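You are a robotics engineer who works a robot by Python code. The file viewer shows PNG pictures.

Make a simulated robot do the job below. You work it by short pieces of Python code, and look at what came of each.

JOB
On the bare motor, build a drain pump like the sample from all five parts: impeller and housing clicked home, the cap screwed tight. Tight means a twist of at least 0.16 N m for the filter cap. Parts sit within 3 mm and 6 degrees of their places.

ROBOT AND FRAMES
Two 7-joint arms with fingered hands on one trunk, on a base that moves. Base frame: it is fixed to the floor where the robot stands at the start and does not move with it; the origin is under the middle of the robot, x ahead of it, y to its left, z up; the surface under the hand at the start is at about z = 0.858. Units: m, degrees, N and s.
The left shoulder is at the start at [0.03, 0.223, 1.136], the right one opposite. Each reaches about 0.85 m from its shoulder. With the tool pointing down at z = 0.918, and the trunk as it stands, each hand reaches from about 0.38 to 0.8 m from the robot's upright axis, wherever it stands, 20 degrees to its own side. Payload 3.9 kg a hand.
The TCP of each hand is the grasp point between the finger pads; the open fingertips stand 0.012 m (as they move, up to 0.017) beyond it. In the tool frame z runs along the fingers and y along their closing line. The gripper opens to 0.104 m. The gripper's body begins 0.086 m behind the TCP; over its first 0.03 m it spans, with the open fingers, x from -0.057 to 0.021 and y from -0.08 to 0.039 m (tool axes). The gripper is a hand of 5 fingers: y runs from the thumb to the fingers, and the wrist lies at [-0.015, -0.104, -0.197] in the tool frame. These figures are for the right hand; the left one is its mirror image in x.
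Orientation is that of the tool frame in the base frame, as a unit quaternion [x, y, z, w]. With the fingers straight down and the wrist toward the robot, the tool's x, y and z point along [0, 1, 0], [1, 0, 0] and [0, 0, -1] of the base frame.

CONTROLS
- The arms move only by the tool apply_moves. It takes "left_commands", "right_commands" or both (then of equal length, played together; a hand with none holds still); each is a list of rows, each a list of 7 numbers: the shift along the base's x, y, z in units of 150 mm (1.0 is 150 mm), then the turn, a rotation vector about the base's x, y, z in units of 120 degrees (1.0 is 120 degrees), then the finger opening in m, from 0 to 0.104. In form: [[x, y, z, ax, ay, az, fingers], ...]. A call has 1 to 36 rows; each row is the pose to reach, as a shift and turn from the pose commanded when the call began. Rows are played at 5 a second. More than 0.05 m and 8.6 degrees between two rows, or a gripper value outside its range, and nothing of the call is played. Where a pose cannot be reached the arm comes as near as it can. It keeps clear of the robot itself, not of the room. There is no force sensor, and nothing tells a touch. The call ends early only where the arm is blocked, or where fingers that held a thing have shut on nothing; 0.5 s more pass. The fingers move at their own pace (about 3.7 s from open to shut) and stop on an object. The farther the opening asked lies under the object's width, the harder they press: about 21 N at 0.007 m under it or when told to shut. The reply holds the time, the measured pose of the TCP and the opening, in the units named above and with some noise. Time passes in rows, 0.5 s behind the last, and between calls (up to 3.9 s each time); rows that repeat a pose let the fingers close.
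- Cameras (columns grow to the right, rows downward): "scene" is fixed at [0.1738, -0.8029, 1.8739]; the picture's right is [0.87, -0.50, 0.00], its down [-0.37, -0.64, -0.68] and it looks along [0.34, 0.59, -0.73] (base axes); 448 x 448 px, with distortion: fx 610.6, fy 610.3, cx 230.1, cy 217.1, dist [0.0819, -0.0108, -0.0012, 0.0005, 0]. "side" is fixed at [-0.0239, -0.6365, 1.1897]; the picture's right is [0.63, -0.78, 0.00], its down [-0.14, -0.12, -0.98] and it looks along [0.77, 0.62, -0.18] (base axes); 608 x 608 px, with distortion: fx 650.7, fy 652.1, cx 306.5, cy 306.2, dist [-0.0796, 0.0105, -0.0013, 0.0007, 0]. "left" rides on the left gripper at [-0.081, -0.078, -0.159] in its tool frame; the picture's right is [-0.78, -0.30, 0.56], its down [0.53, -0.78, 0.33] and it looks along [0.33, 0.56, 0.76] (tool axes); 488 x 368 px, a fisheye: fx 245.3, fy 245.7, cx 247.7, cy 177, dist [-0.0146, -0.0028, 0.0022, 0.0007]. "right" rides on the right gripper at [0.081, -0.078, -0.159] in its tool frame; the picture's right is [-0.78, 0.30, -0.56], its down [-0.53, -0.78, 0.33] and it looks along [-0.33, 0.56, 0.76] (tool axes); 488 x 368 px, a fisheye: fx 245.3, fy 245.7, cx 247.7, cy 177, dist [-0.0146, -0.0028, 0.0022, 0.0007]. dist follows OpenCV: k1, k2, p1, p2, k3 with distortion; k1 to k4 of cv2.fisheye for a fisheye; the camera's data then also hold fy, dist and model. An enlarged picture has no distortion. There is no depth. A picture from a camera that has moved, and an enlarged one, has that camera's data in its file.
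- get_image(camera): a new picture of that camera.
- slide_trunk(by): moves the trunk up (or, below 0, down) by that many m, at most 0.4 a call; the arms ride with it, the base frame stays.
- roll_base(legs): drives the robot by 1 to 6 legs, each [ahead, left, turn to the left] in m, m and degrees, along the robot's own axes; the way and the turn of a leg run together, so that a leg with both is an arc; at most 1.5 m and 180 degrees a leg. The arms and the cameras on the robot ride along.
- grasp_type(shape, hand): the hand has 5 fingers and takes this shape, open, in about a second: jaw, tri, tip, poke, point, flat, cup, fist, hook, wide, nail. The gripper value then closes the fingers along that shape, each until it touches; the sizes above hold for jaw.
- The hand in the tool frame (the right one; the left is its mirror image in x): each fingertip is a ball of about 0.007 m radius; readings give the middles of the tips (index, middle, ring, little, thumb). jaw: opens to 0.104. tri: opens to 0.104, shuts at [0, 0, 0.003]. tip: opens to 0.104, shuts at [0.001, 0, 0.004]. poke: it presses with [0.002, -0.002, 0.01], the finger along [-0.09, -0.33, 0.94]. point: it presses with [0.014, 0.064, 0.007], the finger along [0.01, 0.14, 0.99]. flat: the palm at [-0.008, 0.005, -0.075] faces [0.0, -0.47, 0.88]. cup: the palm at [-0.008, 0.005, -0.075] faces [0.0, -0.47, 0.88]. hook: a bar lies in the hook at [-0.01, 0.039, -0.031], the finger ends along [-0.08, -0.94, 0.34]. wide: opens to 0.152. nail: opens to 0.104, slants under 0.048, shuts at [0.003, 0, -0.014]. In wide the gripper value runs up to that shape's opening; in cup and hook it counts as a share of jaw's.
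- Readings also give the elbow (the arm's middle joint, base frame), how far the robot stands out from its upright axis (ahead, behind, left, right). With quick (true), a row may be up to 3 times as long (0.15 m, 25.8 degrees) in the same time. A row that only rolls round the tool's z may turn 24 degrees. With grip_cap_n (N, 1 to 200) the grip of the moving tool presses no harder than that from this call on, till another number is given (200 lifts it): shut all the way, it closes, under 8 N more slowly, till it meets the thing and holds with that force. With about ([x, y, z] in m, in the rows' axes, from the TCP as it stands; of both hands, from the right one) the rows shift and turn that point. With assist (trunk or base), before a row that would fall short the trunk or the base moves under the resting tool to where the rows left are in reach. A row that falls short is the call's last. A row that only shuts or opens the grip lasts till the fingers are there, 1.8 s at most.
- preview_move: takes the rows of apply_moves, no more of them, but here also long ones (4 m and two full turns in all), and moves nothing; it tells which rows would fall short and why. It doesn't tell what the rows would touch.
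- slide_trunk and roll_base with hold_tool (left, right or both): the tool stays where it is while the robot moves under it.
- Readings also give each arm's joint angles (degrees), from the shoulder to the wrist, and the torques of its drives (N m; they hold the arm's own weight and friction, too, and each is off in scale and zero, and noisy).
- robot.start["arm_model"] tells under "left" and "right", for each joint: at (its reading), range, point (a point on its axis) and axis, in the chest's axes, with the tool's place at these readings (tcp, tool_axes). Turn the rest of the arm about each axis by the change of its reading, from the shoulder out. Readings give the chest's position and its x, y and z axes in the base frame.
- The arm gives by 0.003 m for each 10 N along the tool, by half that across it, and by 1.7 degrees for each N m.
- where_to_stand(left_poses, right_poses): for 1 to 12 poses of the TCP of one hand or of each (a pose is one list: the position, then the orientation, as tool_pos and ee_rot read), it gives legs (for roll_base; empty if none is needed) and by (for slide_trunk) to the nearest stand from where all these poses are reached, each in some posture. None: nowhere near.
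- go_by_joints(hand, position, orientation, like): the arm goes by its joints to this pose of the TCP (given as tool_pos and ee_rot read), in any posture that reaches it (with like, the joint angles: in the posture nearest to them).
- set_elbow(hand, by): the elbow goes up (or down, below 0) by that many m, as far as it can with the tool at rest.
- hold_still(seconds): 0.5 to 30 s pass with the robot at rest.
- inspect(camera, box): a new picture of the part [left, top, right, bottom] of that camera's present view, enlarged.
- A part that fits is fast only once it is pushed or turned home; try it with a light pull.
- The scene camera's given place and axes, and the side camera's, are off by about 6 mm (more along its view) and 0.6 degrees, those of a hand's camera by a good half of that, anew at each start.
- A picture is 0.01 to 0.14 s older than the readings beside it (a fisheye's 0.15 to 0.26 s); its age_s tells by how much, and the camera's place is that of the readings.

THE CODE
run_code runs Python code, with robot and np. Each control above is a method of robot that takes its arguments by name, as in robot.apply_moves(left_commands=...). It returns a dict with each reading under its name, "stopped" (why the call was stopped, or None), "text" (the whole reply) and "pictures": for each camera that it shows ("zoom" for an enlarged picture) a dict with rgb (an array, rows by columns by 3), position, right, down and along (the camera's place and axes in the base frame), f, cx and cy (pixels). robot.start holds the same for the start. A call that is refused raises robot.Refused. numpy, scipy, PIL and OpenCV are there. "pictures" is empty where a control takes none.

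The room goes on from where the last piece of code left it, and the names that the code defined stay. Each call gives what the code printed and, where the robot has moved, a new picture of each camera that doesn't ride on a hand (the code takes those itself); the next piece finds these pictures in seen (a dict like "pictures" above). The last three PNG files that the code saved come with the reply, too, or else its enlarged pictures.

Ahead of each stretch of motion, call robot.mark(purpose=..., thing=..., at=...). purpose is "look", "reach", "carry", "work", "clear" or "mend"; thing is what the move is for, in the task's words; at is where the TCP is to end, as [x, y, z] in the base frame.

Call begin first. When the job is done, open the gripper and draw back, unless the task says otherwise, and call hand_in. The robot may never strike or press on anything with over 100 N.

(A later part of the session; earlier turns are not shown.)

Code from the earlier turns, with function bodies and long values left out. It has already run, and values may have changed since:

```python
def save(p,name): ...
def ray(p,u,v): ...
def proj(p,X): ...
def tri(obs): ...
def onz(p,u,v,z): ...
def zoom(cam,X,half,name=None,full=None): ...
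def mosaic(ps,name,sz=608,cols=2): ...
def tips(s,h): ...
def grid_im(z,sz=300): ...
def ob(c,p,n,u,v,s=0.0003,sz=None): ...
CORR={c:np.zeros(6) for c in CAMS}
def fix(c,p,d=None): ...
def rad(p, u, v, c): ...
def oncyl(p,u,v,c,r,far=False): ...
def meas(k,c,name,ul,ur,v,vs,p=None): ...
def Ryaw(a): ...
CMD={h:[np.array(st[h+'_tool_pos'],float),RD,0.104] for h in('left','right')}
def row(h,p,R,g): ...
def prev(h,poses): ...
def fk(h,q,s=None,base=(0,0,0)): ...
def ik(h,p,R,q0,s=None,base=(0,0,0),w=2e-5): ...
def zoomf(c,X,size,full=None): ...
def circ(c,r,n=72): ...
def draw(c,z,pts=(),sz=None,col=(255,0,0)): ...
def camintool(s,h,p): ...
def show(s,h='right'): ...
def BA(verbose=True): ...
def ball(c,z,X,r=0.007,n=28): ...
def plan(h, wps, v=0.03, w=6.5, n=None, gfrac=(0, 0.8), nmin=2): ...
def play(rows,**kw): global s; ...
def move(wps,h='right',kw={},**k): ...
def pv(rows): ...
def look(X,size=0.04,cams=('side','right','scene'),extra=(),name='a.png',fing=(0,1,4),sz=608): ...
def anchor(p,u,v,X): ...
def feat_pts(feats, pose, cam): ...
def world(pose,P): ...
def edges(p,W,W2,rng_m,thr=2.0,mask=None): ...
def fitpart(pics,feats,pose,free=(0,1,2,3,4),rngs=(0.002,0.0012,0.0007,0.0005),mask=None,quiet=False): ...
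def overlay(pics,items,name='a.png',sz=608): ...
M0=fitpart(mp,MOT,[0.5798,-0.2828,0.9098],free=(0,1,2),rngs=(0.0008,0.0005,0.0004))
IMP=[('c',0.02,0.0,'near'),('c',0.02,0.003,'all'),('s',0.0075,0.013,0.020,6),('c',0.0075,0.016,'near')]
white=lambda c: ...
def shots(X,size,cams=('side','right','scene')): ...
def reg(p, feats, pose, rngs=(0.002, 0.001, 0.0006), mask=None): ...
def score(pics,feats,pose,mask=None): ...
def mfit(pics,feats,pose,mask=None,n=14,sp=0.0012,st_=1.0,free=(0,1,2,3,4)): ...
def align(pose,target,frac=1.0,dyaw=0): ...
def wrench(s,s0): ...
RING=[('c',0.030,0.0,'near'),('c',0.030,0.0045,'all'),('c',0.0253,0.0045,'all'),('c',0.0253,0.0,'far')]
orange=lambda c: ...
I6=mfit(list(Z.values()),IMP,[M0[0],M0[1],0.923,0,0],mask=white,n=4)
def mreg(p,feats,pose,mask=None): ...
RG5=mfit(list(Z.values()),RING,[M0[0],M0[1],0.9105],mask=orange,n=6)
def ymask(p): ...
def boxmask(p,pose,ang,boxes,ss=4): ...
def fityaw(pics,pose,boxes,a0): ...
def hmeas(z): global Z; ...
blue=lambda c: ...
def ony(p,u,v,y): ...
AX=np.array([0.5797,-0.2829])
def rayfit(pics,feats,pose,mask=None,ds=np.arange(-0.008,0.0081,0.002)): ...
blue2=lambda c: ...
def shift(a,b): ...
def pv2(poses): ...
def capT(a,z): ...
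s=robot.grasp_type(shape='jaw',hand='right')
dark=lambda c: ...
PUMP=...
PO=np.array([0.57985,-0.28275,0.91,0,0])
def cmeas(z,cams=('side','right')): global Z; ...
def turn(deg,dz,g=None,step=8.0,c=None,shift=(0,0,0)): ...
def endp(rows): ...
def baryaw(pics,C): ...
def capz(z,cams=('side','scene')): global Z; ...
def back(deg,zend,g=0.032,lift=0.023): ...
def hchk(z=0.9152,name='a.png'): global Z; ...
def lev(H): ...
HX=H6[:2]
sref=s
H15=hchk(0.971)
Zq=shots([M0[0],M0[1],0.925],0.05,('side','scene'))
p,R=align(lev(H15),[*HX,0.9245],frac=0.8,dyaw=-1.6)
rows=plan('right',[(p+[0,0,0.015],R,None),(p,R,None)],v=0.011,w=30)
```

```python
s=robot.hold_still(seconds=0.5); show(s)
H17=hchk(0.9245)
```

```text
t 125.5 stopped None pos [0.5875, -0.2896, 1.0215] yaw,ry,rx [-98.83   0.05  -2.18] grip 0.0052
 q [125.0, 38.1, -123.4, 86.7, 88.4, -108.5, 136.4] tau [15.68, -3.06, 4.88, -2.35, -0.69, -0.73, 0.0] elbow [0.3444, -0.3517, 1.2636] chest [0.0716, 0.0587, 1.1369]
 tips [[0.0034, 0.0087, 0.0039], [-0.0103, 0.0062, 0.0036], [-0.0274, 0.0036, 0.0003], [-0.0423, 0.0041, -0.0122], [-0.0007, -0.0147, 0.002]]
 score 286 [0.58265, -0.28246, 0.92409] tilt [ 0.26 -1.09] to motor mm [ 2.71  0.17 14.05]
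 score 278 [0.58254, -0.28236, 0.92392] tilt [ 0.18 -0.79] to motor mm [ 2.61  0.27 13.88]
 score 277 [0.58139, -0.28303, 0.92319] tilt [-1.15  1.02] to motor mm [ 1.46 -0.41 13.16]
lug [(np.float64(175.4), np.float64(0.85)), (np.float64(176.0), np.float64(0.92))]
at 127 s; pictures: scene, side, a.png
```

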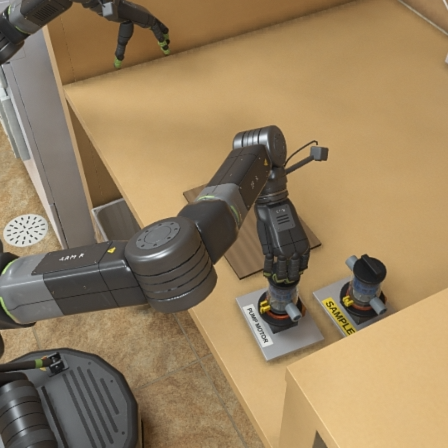

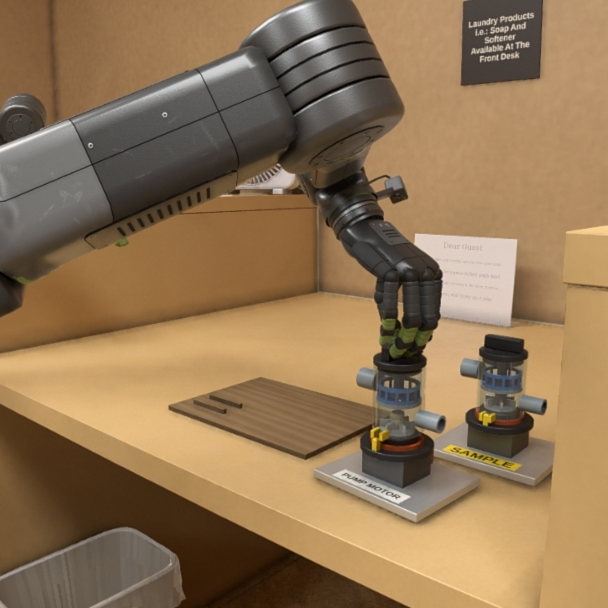

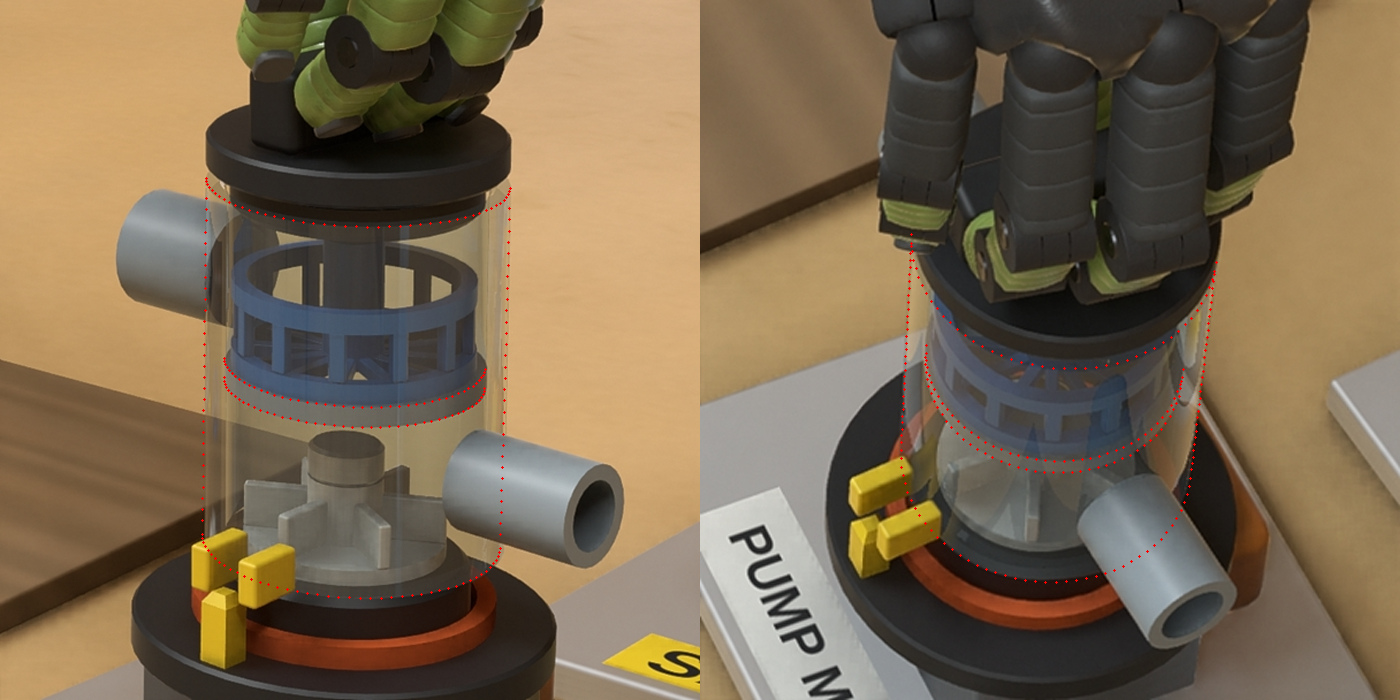

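```python
p,R,_=CMD['right']
robot.mark(purpose='mend',thing='housing',at=(p-[0,0,0.0095]).tolist())
play({'right':[row('right',p+[-0.0008,0,0.0003],R,0)]*2},grip_cap_n=10)
H18=hchk(0.9245)
```

```text
right cmd [ 0.5863 -0.2896  1.0213] [-98.77  -0.03  -2.08]
t 127.5 stopped None pos [0.5867, -0.2896, 1.0225] yaw,ry,rx [-98.83   0.05  -2.18] grip 0.0051
 q [125.1, 38.2, -123.3, 87.0, 88.5, -108.6, 136.5] tau [15.16, -3.08, 4.85, -2.46, -0.67, -0.77, -0.07] elbow [0.3425, -0.3507, 1.2611] chest [0.0716, 0.0587, 1.1369]
 tips [[0.0069, 0.0079, 0.0045], [-0.0106, 0.0071, 0.0057], [-0.0277, 0.006, 0.0008], [-0.0423, 0.0041, -0.0122], [-0.0006, -0.0165, 0.0023]]
 score 329 [0.58214, -0.2831, 0.92412] tilt [-0.71 -1.36] to motor mm [ 2.2  -0.47 14.08]
 score 328 [0.58215, -0.28311, 0.92412] tilt [-0.74 -1.4 ] to motor mm [ 2.22 -0.48 14.08]
 score 328 [0.58215, -0.2831, 0.92413] tilt [-0.7  -1.39] to motor mm [ 2.22 -0.47 14.09]
lug [(np.float64(175.6), np.float64(0.86)), (np.float64(175.8), np.float64(0.93))]
at 127 s; pictures: scene, side, a.png
```

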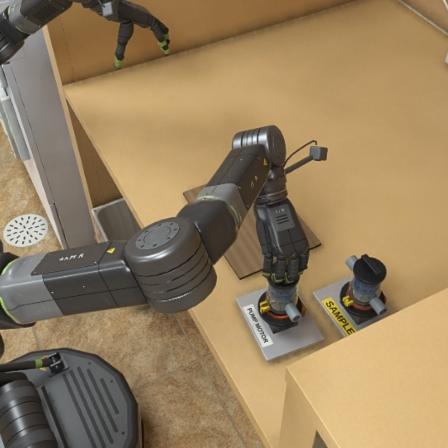

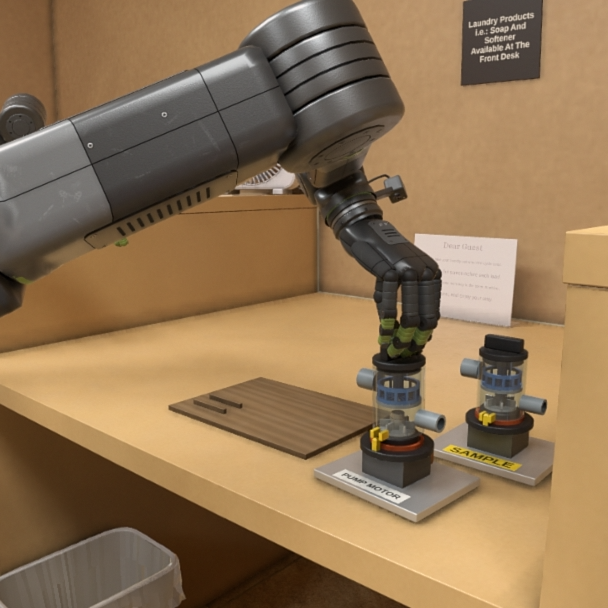

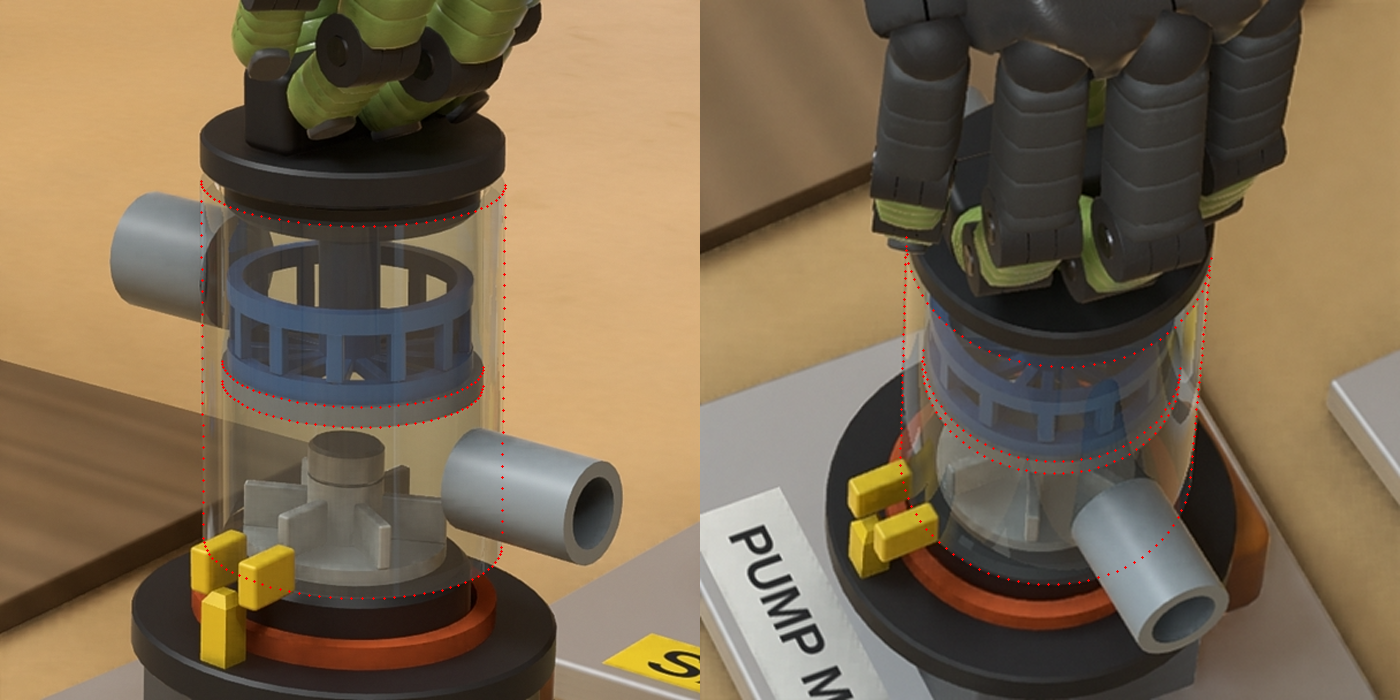

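```python
p,R=align(lev(H18),[*HX,0.9245],frac=0.9,dyaw=-2.6)
robot.mark(purpose='mend',thing='housing',at=(p-[0,0,0.0095]).tolist())
rows=plan('right',[(p,R,None)],n=3); rows.append(rows[-1])
play({'right':rows})
H19=hchk(0.9245)
```

```text
right cmd [ 0.5855 -0.2909  1.0215] [-101.34    1.13   -1.21]
t 128.4 stopped None pos [0.5851, -0.2911, 1.0213] yaw,ry,rx [-101.35    1.06   -1.39] grip 0.0056
 q [124.6, 38.0, -123.0, 85.0, 90.1, -109.7, 136.9] tau [15.21, -3.87, 5.07, -2.36, -0.56, -0.8, -0.11] elbow [0.3477, -0.3543, 1.2651] chest [0.0716, 0.0586, 1.1369]
 tips [[0.0056, 0.0082, 0.0038], [-0.0106, 0.0071, 0.0057], [-0.0277, 0.006, 0.0008], [-0.0423, 0.0041, -0.0122], [-0.0006, -0.0165, 0.0023]]
 score 327 [0.57945, -0.28465, 0.92424] tilt [-0.52 -0.47] to motor mm [-0.48 -2.02 14.2 ]
 score 326 [0.57941, -0.28464, 0.92424] tilt [-0.5  -0.44] to motor mm [-0.52 -2.01 14.21]
 score 326 [0.57943, -0.28465, 0.92423] tilt [-0.53 -0.45] to motor mm [-0.5  -2.03 14.2 ]
lug [(np.float64(171.4), np.float64(0.86)), (np.float64(171.8), np.float64(0.92))]
at 129 s; pictures: scene, side, a.png
```

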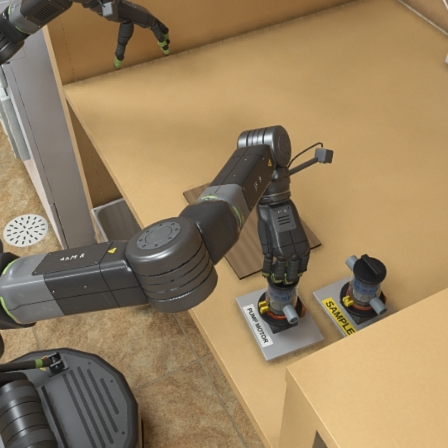

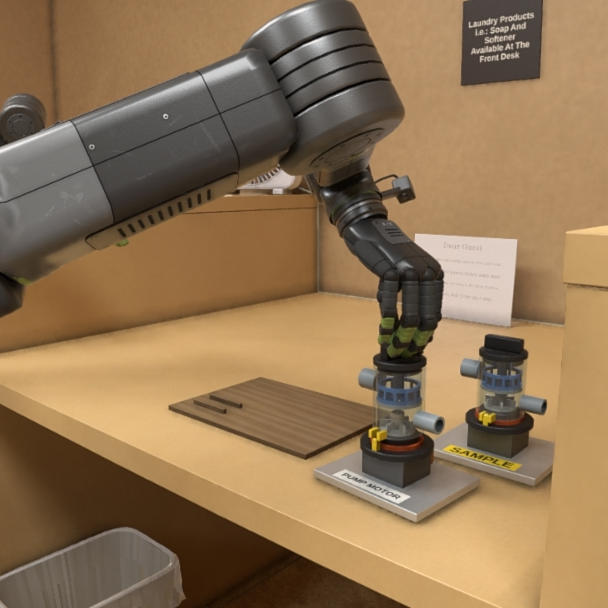

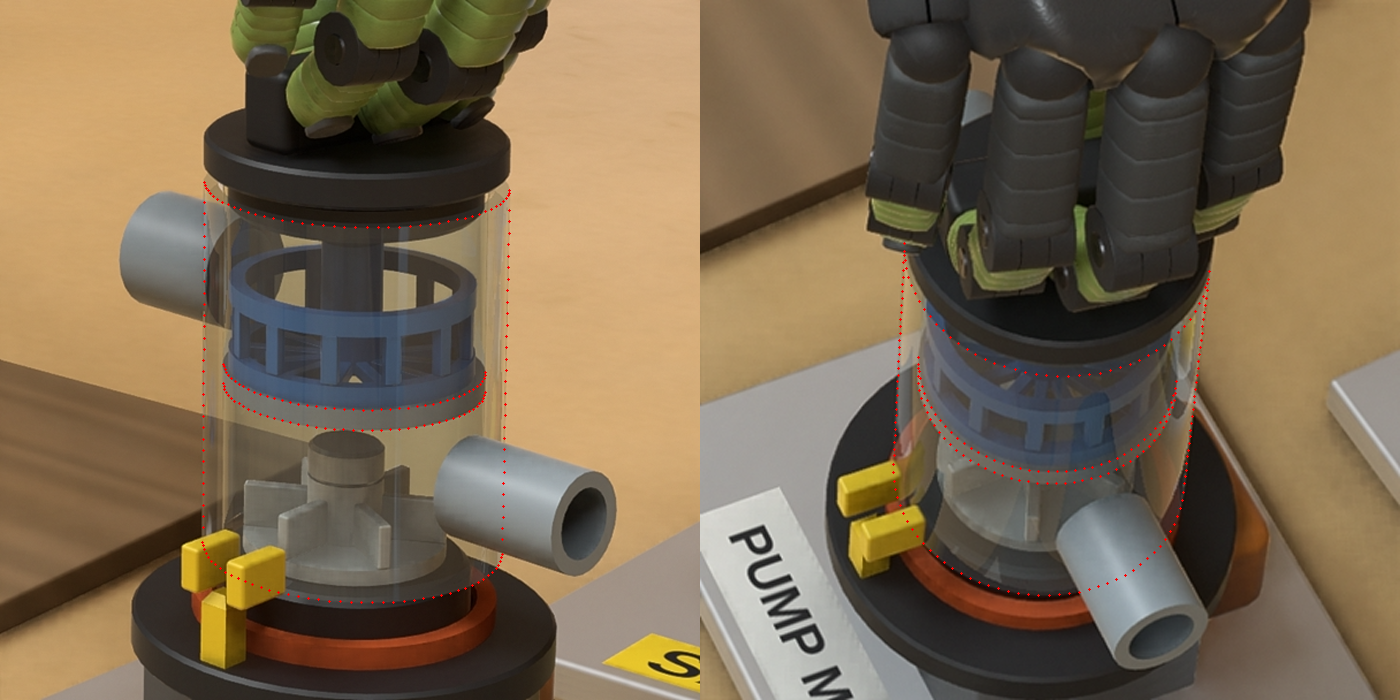

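```python
p,R=align(lev(H19),H19[:3]+[0.0004,0.0015,0],frac=0.5,dyaw=0.8)
robot.mark(purpose='mend',thing='housing',at=(p-[0,0,0.0085]).tolist())
sref=s
play({'right':[row('right',p-[0,0,d],R,0) for d in(0.0,0.001,0.0025,0.0045,0.007,0.0085)]})
wrench(s,sref)
H20=hchk(0.916)
```

```text
right cmd [ 0.5862 -0.29    1.0129] [-100.54    1.29   -0.87]
t 130.0 stopped None pos [0.5854, -0.2906, 1.0143] yaw,ry,rx [-100.32    1.34   -0.8 ] grip 0.0057
 q [123.7, 38.4, -122.8, 85.5, 89.6, -108.7, 136.4] tau [15.0, -2.85, 4.95, -1.9, -0.35, -0.52, -0.12] elbow [0.3442, -0.352, 1.2574] chest [0.0715, 0.0586, 1.137]
 tips [[0.0056, 0.0082, 0.0038], [-0.0106, 0.0071, 0.0057], [-0.0276, 0.0042, 0.0007], [-0.0423, 0.0041, -0.0122], [-0.0006, -0.0165, 0.0023]]
dtau [-0.21  1.02 -0.12  0.46  0.21  0.28 -0.01] force by hand [ 0.3  0.6 -1.7]
 score 319 [0.5796, -0.28277, 0.91607] tilt [-0.05 -0.1 ] to motor mm [-0.33 -0.14  6.03]
 score 319 [0.57964, -0.28276, 0.91607] tilt [-0.06 -0.13] to motor mm [-0.29 -0.13  6.04]
 score 318 [0.57965, -0.28278, 0.91607] tilt [-0.09 -0.16] to motor mm [-0.28 -0.15  6.04]
lug [(np.float64(172.2), np.float64(0.83)), (np.float64(173.2), np.float64(0.88))]
at 130 s; pictures: scene, side, a.png
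```

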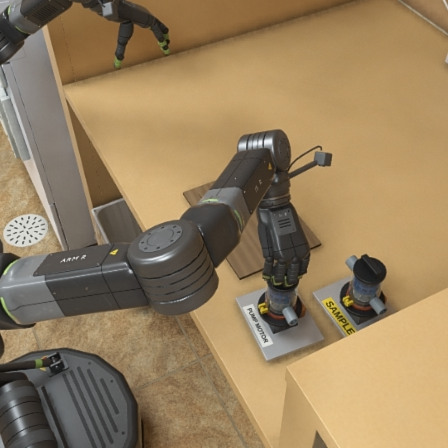

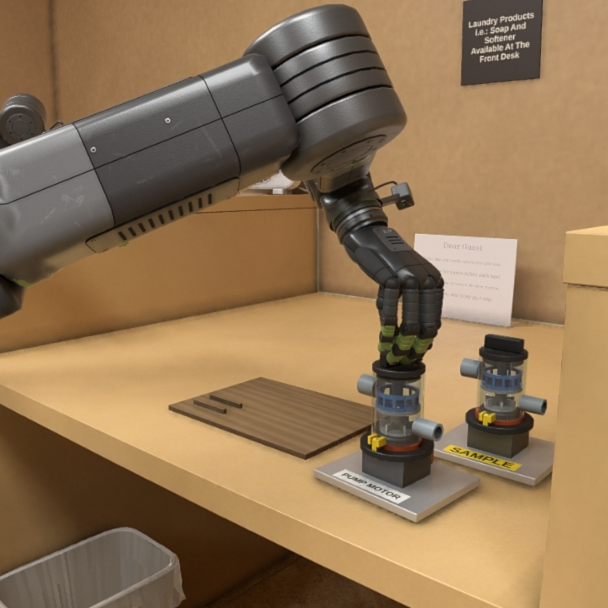

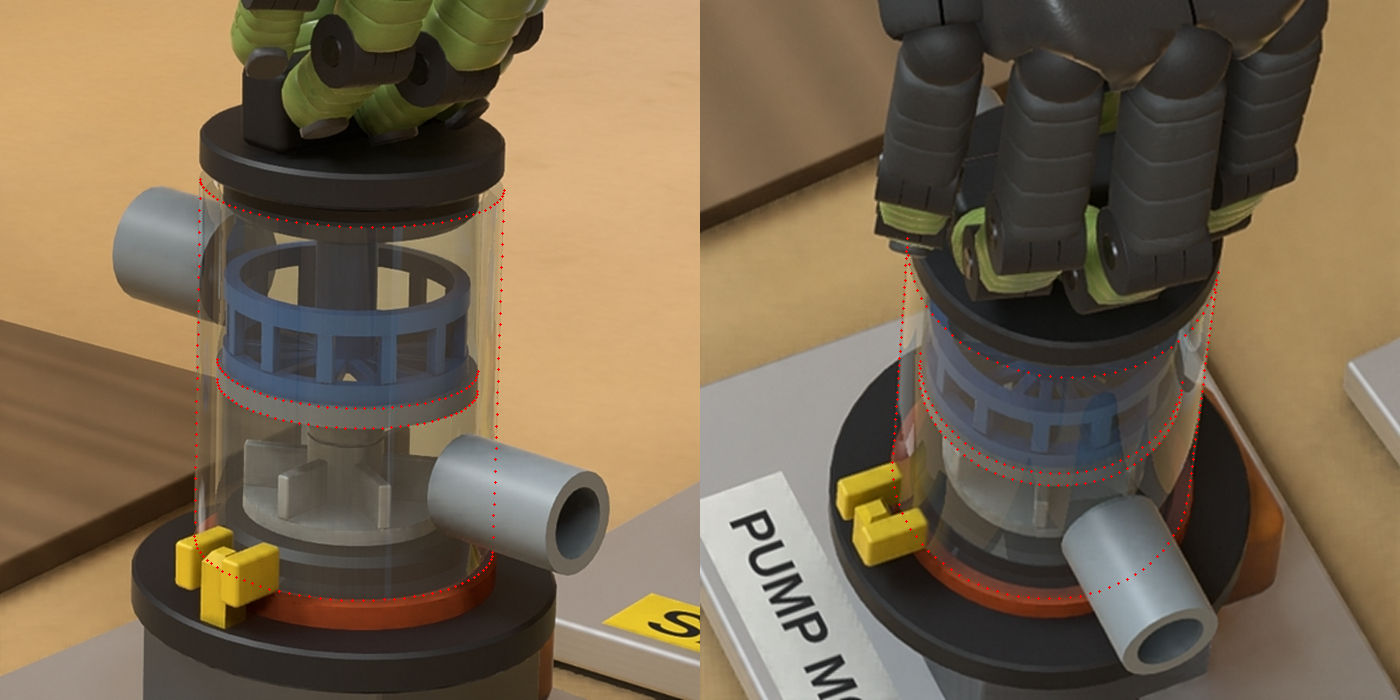

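```python
p,R,_=CMD['right']; pn=p.copy()
robot.mark(purpose='mend',thing='housing',at=(p-[0,0,0.0065]).tolist())
play({'right':[row('right',p-[0,0,d],R,0) for d in(0.0015,0.0035,0.0055,0.0065)]})
wrench(s,sref)
H21=hchk(0.915)
```

```text
right cmd [ 0.5862 -0.29    1.0064] [-100.54    1.29   -0.87]
t 131.1 stopped None pos [0.5843, -0.2898, 1.0118] yaw,ry,rx [-100.32    1.2    -0.58] grip 0.006
 q [123.7, 38.2, -123.9, 85.4, 89.8, -107.6, 136.6] tau [10.59, -2.13, 3.31, -0.76, 0.25, 0.32, -0.07] elbow [0.3455, -0.3517, 1.26] chest [0.0691, 0.0609, 1.138]
 tips [[0.0056, 0.0082, 0.0038], [-0.0108, 0.0066, 0.004], [-0.0276, 0.0042, 0.0007], [-0.0423, 0.0041, -0.0122], [-0.0006, -0.0165, 0.0023]]
dtau [-4.62  1.74 -1.76  1.6   0.81  1.12  0.04] force by hand [  1.4   0.5 -11.1]
 score 323 [0.57922, -0.28299, 0.91468] tilt [-0.01 -0.05] to motor mm [-0.71 -0.37  4.65]
 score 323 [0.57922, -0.283, 0.91468] tilt [-0.02 -0.04] to motor mm [-0.71 -0.37  4.65]
 score 322 [0.57918, -0.28291, 0.91468] tilt [ 0.05 -0.  ] to motor mm [-0.75 -0.28  4.65]
lug [(np.float64(171.8), np.float64(0.84)), (np.float64(172.2), np.float64(0.88))]
at 131 s; pictures: scene, side, a.png
```

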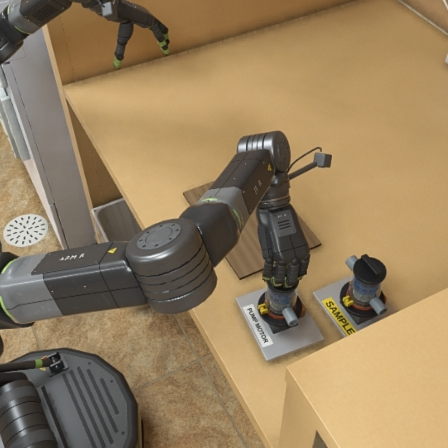

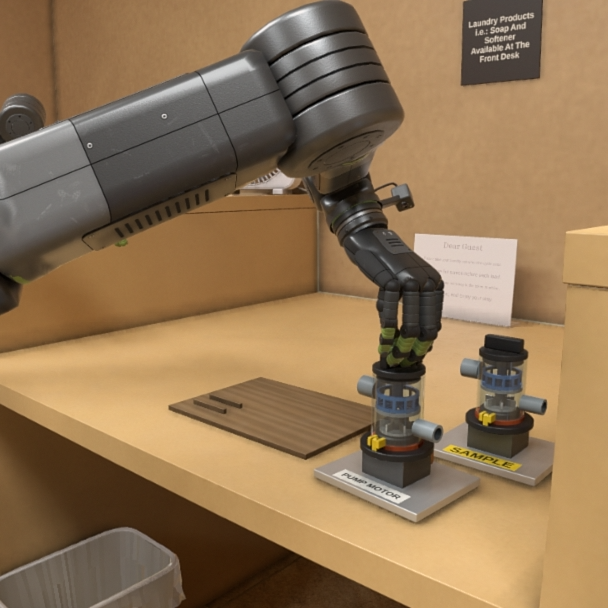

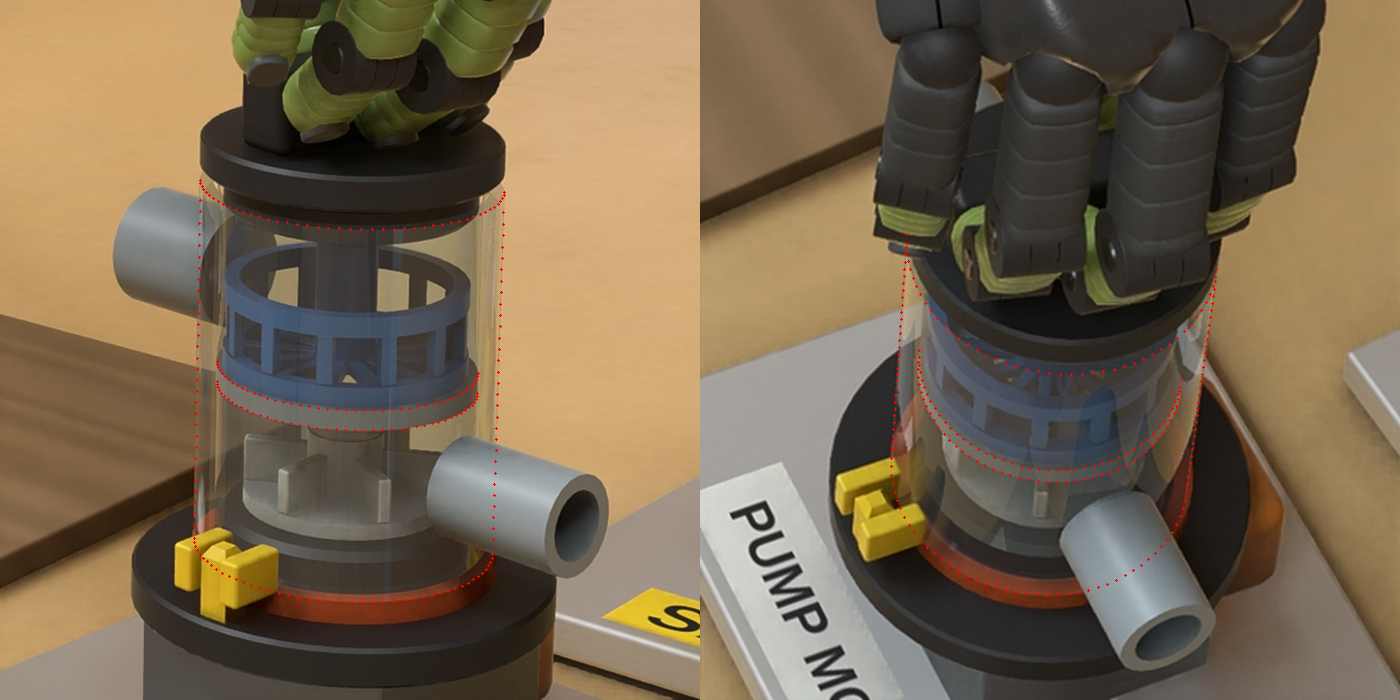

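```python
p,R,_=CMD['right']; p=p+[0.0005,0.0001,0]
robot.mark(purpose='mend',thing='housing',at=(p-[0,0,0.007]).tolist())
play({'right':[row('right',p-[0,0,d],R,0) for d in(0.002,0.0045,0.007)]})
wrench(s,sref)
H22=hchk(0.915)
```

```text
right cmd [ 0.5867 -0.2899  0.9994] [-100.54    1.29   -0.87]
t 131.9 stopped None pos [0.5845, -0.2893, 1.0113] yaw,ry,rx [-100.44    0.86   -0.61] grip 0.0062
 q [123.3, 38.1, -123.7, 85.1, 89.6, -107.4, 136.6] tau [5.7, -2.42, 1.64, 0.82, 1.19, 1.44, -0.18] elbow [0.3467, -0.3508, 1.2606] chest [0.0665, 0.0602, 1.1385]
 tips [[0.0056, 0.0082, 0.0038], [-0.0108, 0.0066, 0.004], [-0.0276, 0.0042, 0.0007], [-0.0423, 0.0041, -0.0122], [-0.0006, -0.0165, 0.0023]]
dtau [-9.51  1.45 -3.43  3.18  1.75  2.24 -0.07] force by hand [  2.3   2.2 -21.6]
 score 322 [0.57924, -0.28296, 0.91467] tilt [-0.06  0.01] to motor mm [-0.69 -0.33  4.63]
 score 322 [0.57926, -0.28295, 0.91467] tilt [-0.05 -0.01] to motor mm [-0.68 -0.32  4.64]
 score 321 [0.57924, -0.28297, 0.91465] tilt [-0.07  0.03] to motor mm [-0.69 -0.34  4.62]
lug [(np.float64(172.0), np.float64(0.84)), (np.float64(172.2), np.float64(0.88))]
at 132 s; pictures: scene, side, a.png
```

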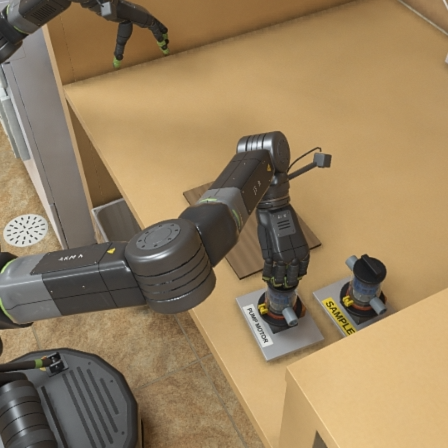

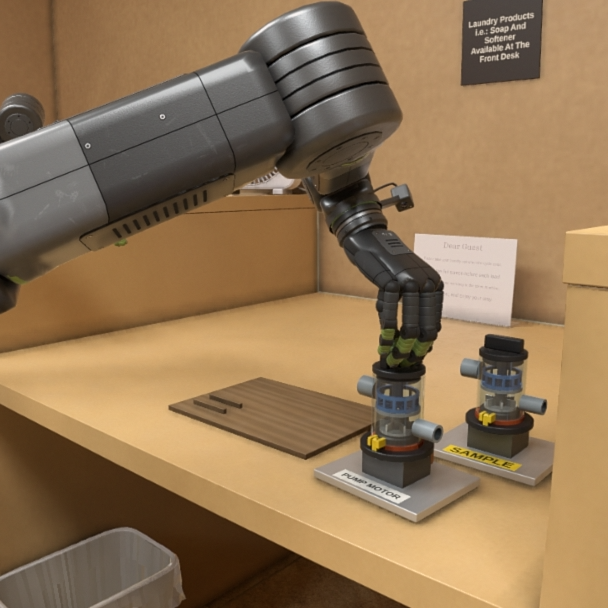

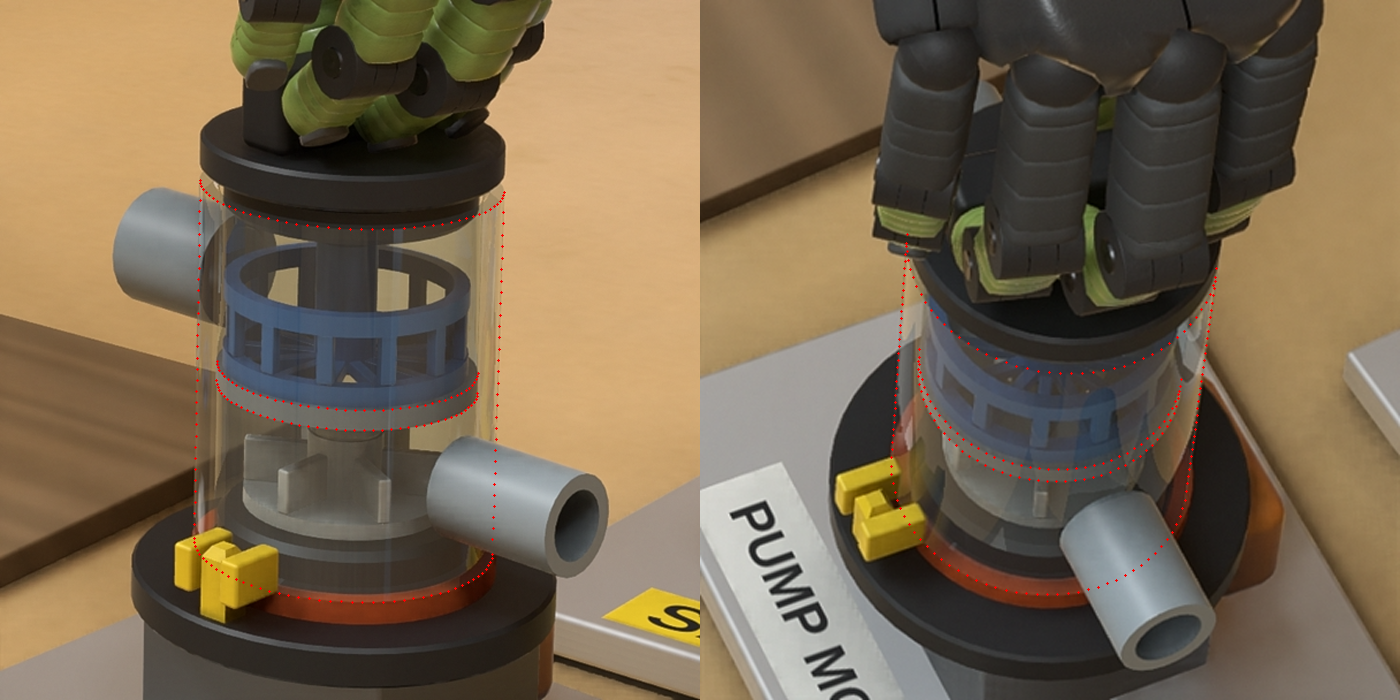

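```python
p,R,_=CMD['right']
robot.mark(purpose='mend',thing='housing',at=[0.582,-0.2835,0.9835])
play({'right':[row('right',p+[0,0,d],R,0) for d in(0.004,0.009,0.012)]+[row('right',p+[0,0,0.012],R,0.036)]})
sopen=s
def intool(p):
    # hand picture re-expressed with the commanded tool pose (no reading noise)
    q=dict(p); pc,Rc,_=CMD['right']
    q['position']=pc+Rc.apply([0.0803,-0.078,-0.1597]); al=np.array([-0.334,0.556,0.761]);rg=np.array([-0.776,0.2965,-0.557])
    q['along']=Rc.apply(al);q['right']=Rc.apply(rg);q['down']=Rc.apply(np.cross(al,rg))
    d=CORR['right'].copy(); d[2]-=0.003
    return fix('right',q,d)
HP={}
def handshot(key,X=None):
    z=zoomf('right',[*AX,0.985] if X is None else X,0.055); q=intool(z); r=mreg(q,PUMP,PO)
    HP[key]=(q,r,[CMD['right'][0].copy(),CMD['right'][1]]); overlay([r],[(PUMP,PO)],'b.png',700); return r['position']-q['position']
e1=handshot('m100')
H23=hchk(0.915)
```

```text
right cmd [ 0.5867 -0.2899  1.0114] [-100.54    1.29   -0.87]
t 133.9 stopped None pos [0.5845, -0.2899, 1.012] yaw,ry,rx [-100.32    1.43   -0.56] grip 0.0355
 q [123.6, 38.3, -123.5, 85.4, 89.8, -108.0, 136.5] tau [14.95, -3.31, 4.84, -2.3, -0.56, -0.68, -0.04] elbow [0.3463, -0.3547, 1.2583] chest [0.0699, 0.0597, 1.1381]
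 tips [[0.0058, 0.0252, 0.0044], [-0.0106, 0.0246, 0.0037], [-0.0278, 0.0251, 0.0006], [-0.0425, 0.027, -0.0121], [0.0007, -0.0266, 0.0027]]
reg score 371 [-1.63  1.01 -0.25]
 score 301 [0.57926, -0.28299, 0.91461] tilt [-0.06  0.1 ] to motor mm [-0.68 -0.36  4.58]
 score 301 [0.57928, -0.283, 0.91463] tilt [-0.06  0.08] to motor mm [-0.66 -0.37  4.59]
 score 299 [0.57924, -0.28295, 0.91459] tilt [-0.05  0.14] to motor mm [-0.7  -0.32  4.56]
lug [(np.float64(171.8), np.float64(0.84)), (np.float64(172.0), np.float64(0.87))]
at 134 s; pictures: scene, side, b.png, a.png
```

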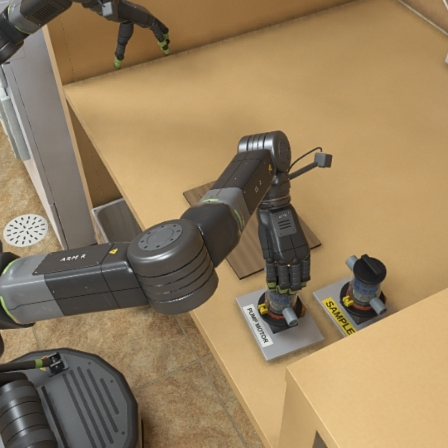

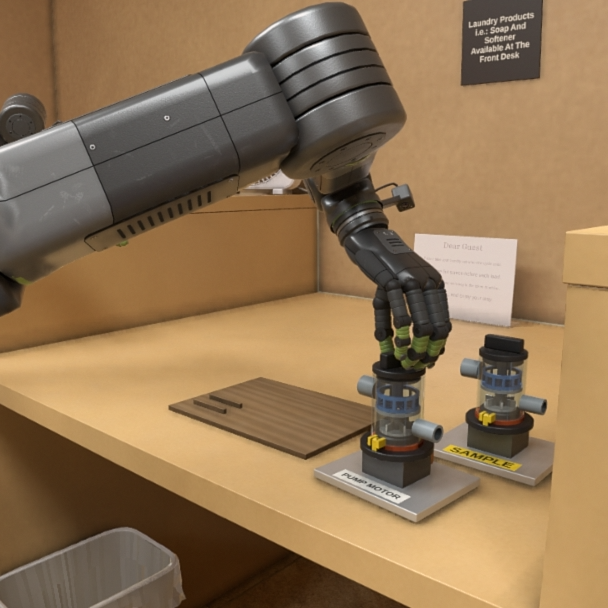

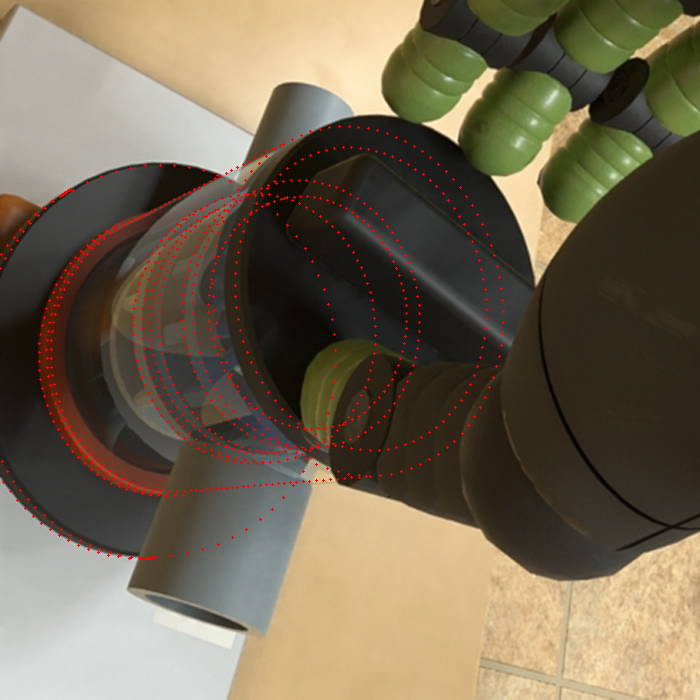

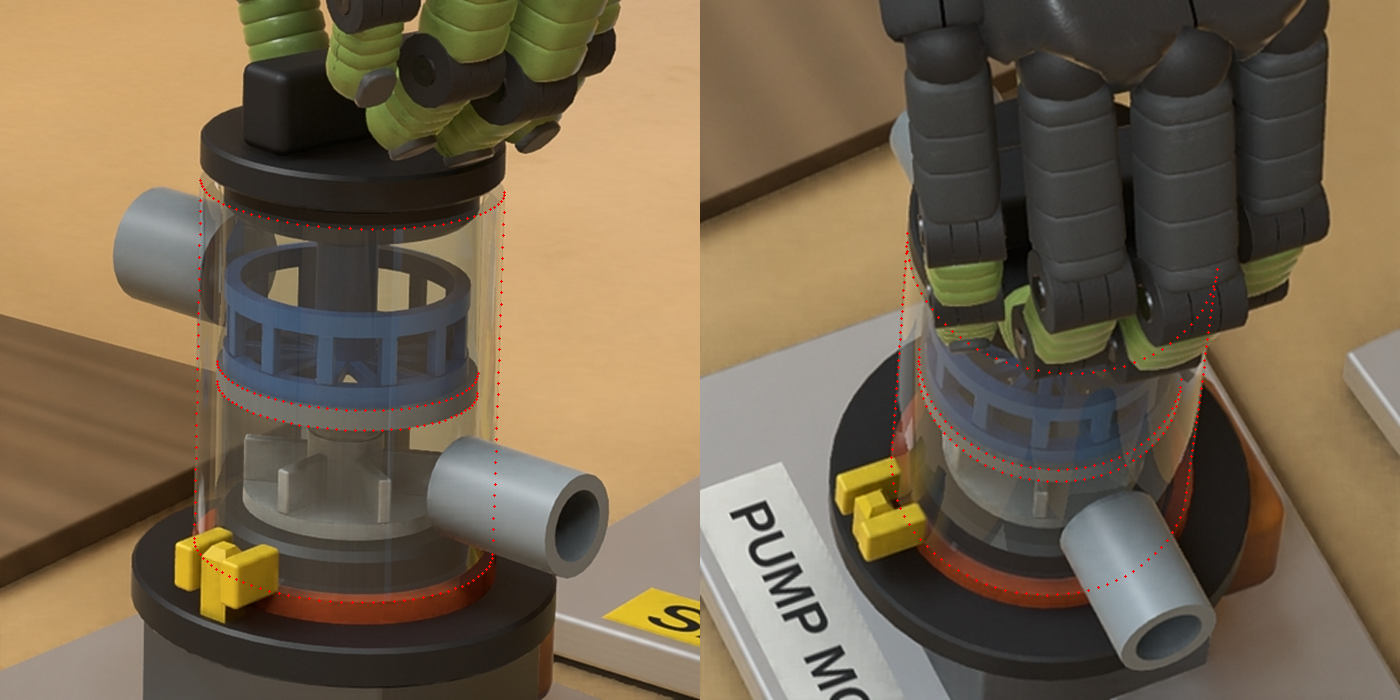

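```python
r=HP['m100'][1];k=488/700
a=onz(r,343*k,203*k,1.0135);b=onz(r,510*k,345*k,1.0135); bd=np.degrees(np.arctan2(*(a-b)[1::-1])); print('bar dir',bd)
psi=float(np.clip(bd,-20,-8))
p,R,_=CMD['right']
top=np.array([*AX,1.036])+Ryaw(psi).apply([0,0.0024,0])
robot.mark(purpose='mend',thing='housing',at=[top[0],top[1],0.9835])
rows={'right':plan('right',[(p+[0,0,0.022],-92,0.08),(top,psi,None)],v=0.012,w=7.5)}
if pv(rows):
    play(rows)
    s=robot.grasp_type(shape='tri',hand='right'); CMD['right'][2]=0.104; show(s)
    C8=capz(0.9827)
```

```text
bar dir -19.83248370026005
['every row is in reach']
right cmd [ 0.582  -0.2837  1.036 ] [-19.83   0.    -0.  ]
t 137.6 stopped None pos [0.5816, -0.2829, 1.036] yaw,ry,rx [-19.63  -0.12   0.23] grip 0.081
 q [133.8, 63.8, -120.7, 110.2, 73.9, -73.1, 66.7] tau [10.51, -6.31, 6.2, -2.04, -0.65, 0.36, -0.06] elbow [0.237, -0.4515, 1.2279] chest [0.0688, 0.0585, 1.1371]
 tips [[0.0058, 0.0468, 0.0037], [-0.0117, 0.0466, 0.0038], [-0.0285, 0.0467, 0.0006], [-0.0426, 0.0484, -0.0155], [-0.0001, -0.0478, 0.0029]]
t 138.5 stopped None pos [0.5817, -0.283, 1.036] yaw,ry,rx [-19.79  -0.12   0.23] grip 0.0987
 q [133.8, 63.8, -120.7, 110.1, 73.9, -73.1, 66.8] tau [10.67, -6.77, 6.28, -2.13, -0.71, 0.32, -0.06] elbow [0.2399, -0.4491, 1.2265] chest [0.0689, 0.0586, 1.1371]
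 tips [[0.0089, 0.0578, 0.003], [-0.0088, 0.0595, 0.0034], [-0.0251, -0.0076, -0.0497], [-0.0363, -0.0095, -0.0582], [0.0, -0.0589, 0.0017]]
 score 247 [0.57962, -0.28283, 0.98277] tilt [ 0.25 -0.25] to motor mm [-0.31 -0.2  72.74]
 score 247 [0.57962, -0.28283, 0.98277] tilt [ 0.25 -0.25] to motor mm [-0.31 -0.2  72.74]
 score 247 [0.57962, -0.28283, 0.98277] tilt [ 0.25 -0.25] to motor mm [-0.31 -0.2  72.74]
bar [(87, np.float64(68.0)), (86, np.float64(71.0)), (86, np.float64(69.0)), (86, np.float64(67.0))]
at 138 s; pictures: scene, side, a.png
```

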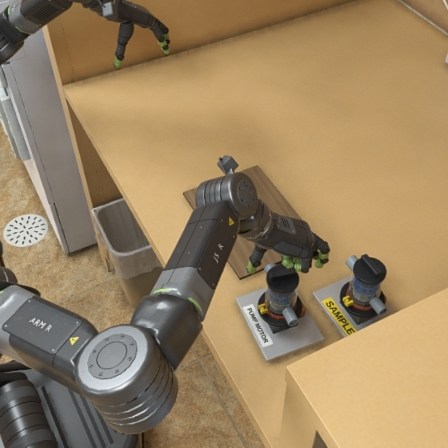

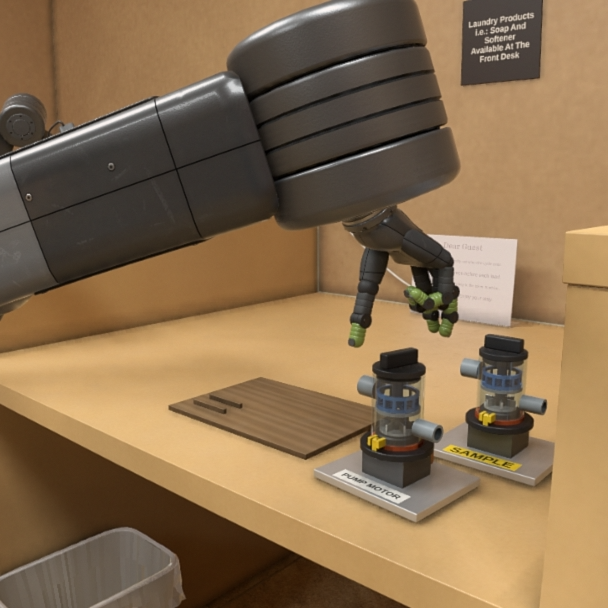

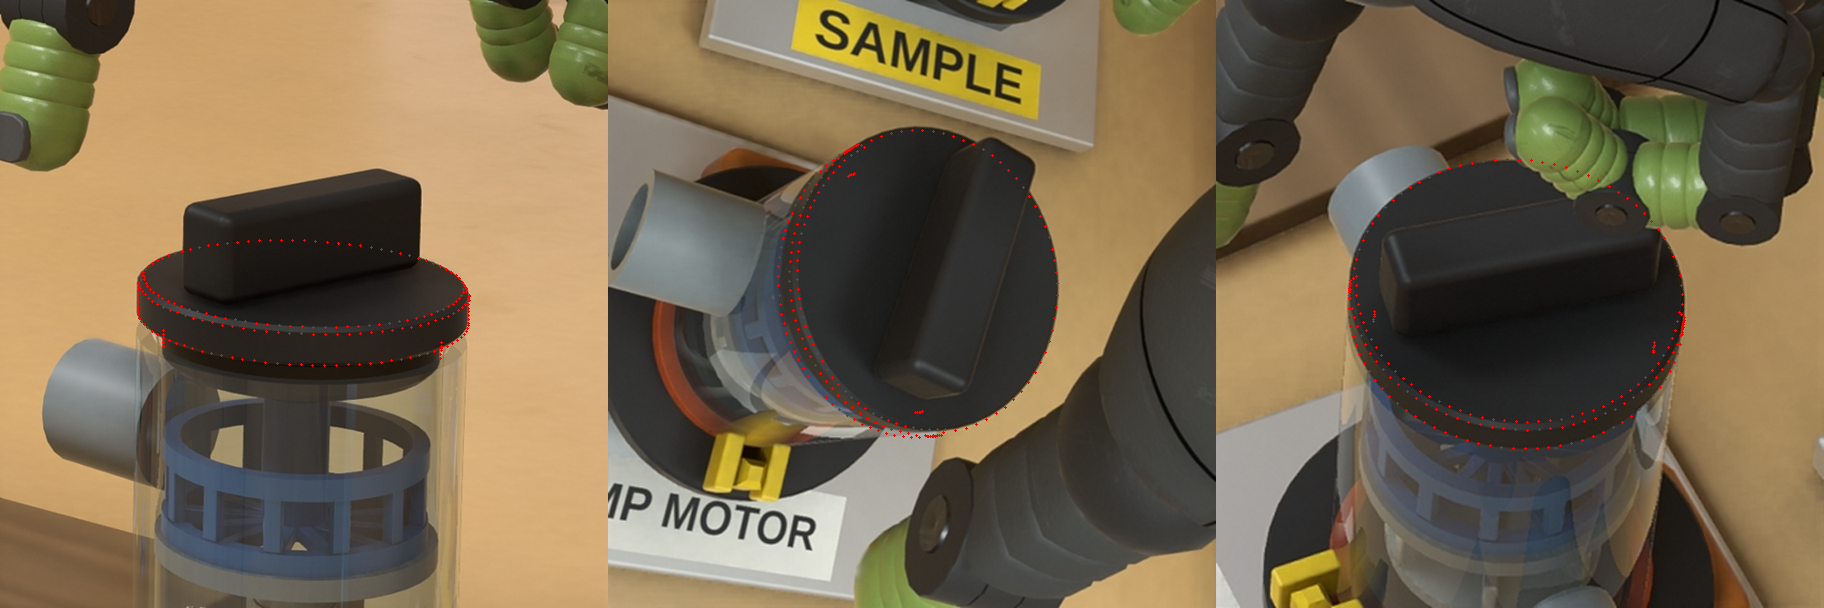

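```python
gp=np.array([top[0],top[1],0.984])
robot.mark(purpose='mend',thing='housing',at=gp.tolist())
move([(gp,psi,0.076)],v=0.012)
sref=s
e2=handshot('m20')
Zr=look([*AX,0.995],0.06)
```

```text
right cmd [ 0.582  -0.2837  0.984 ] [-19.83   0.    -0.  ]
t 140.4 stopped None pos [0.5828, -0.2843, 0.9838] yaw,ry,rx [-19.79   0.04   0.25] grip 0.0761
 q [129.0, 64.6, -124.1, 112.3, 67.5, -67.9, 71.7] tau [10.44, -5.81, 5.96, -1.72, -0.82, 0.27, -0.07] elbow [0.2424, -0.4526, 1.2137] chest [0.0689, 0.0585, 1.1373]
 tips [[0.0093, 0.0453, 0.004], [-0.009, 0.0453, 0.0048], [-0.0256, -0.0067, -0.0554], [-0.0371, -0.008, -0.0621], [0.0005, -0.0456, 0.0032]]
reg score 276 [-0.06  1.46  4.25]
at 140 s; pictures: scene, side, b.png, a.png
```

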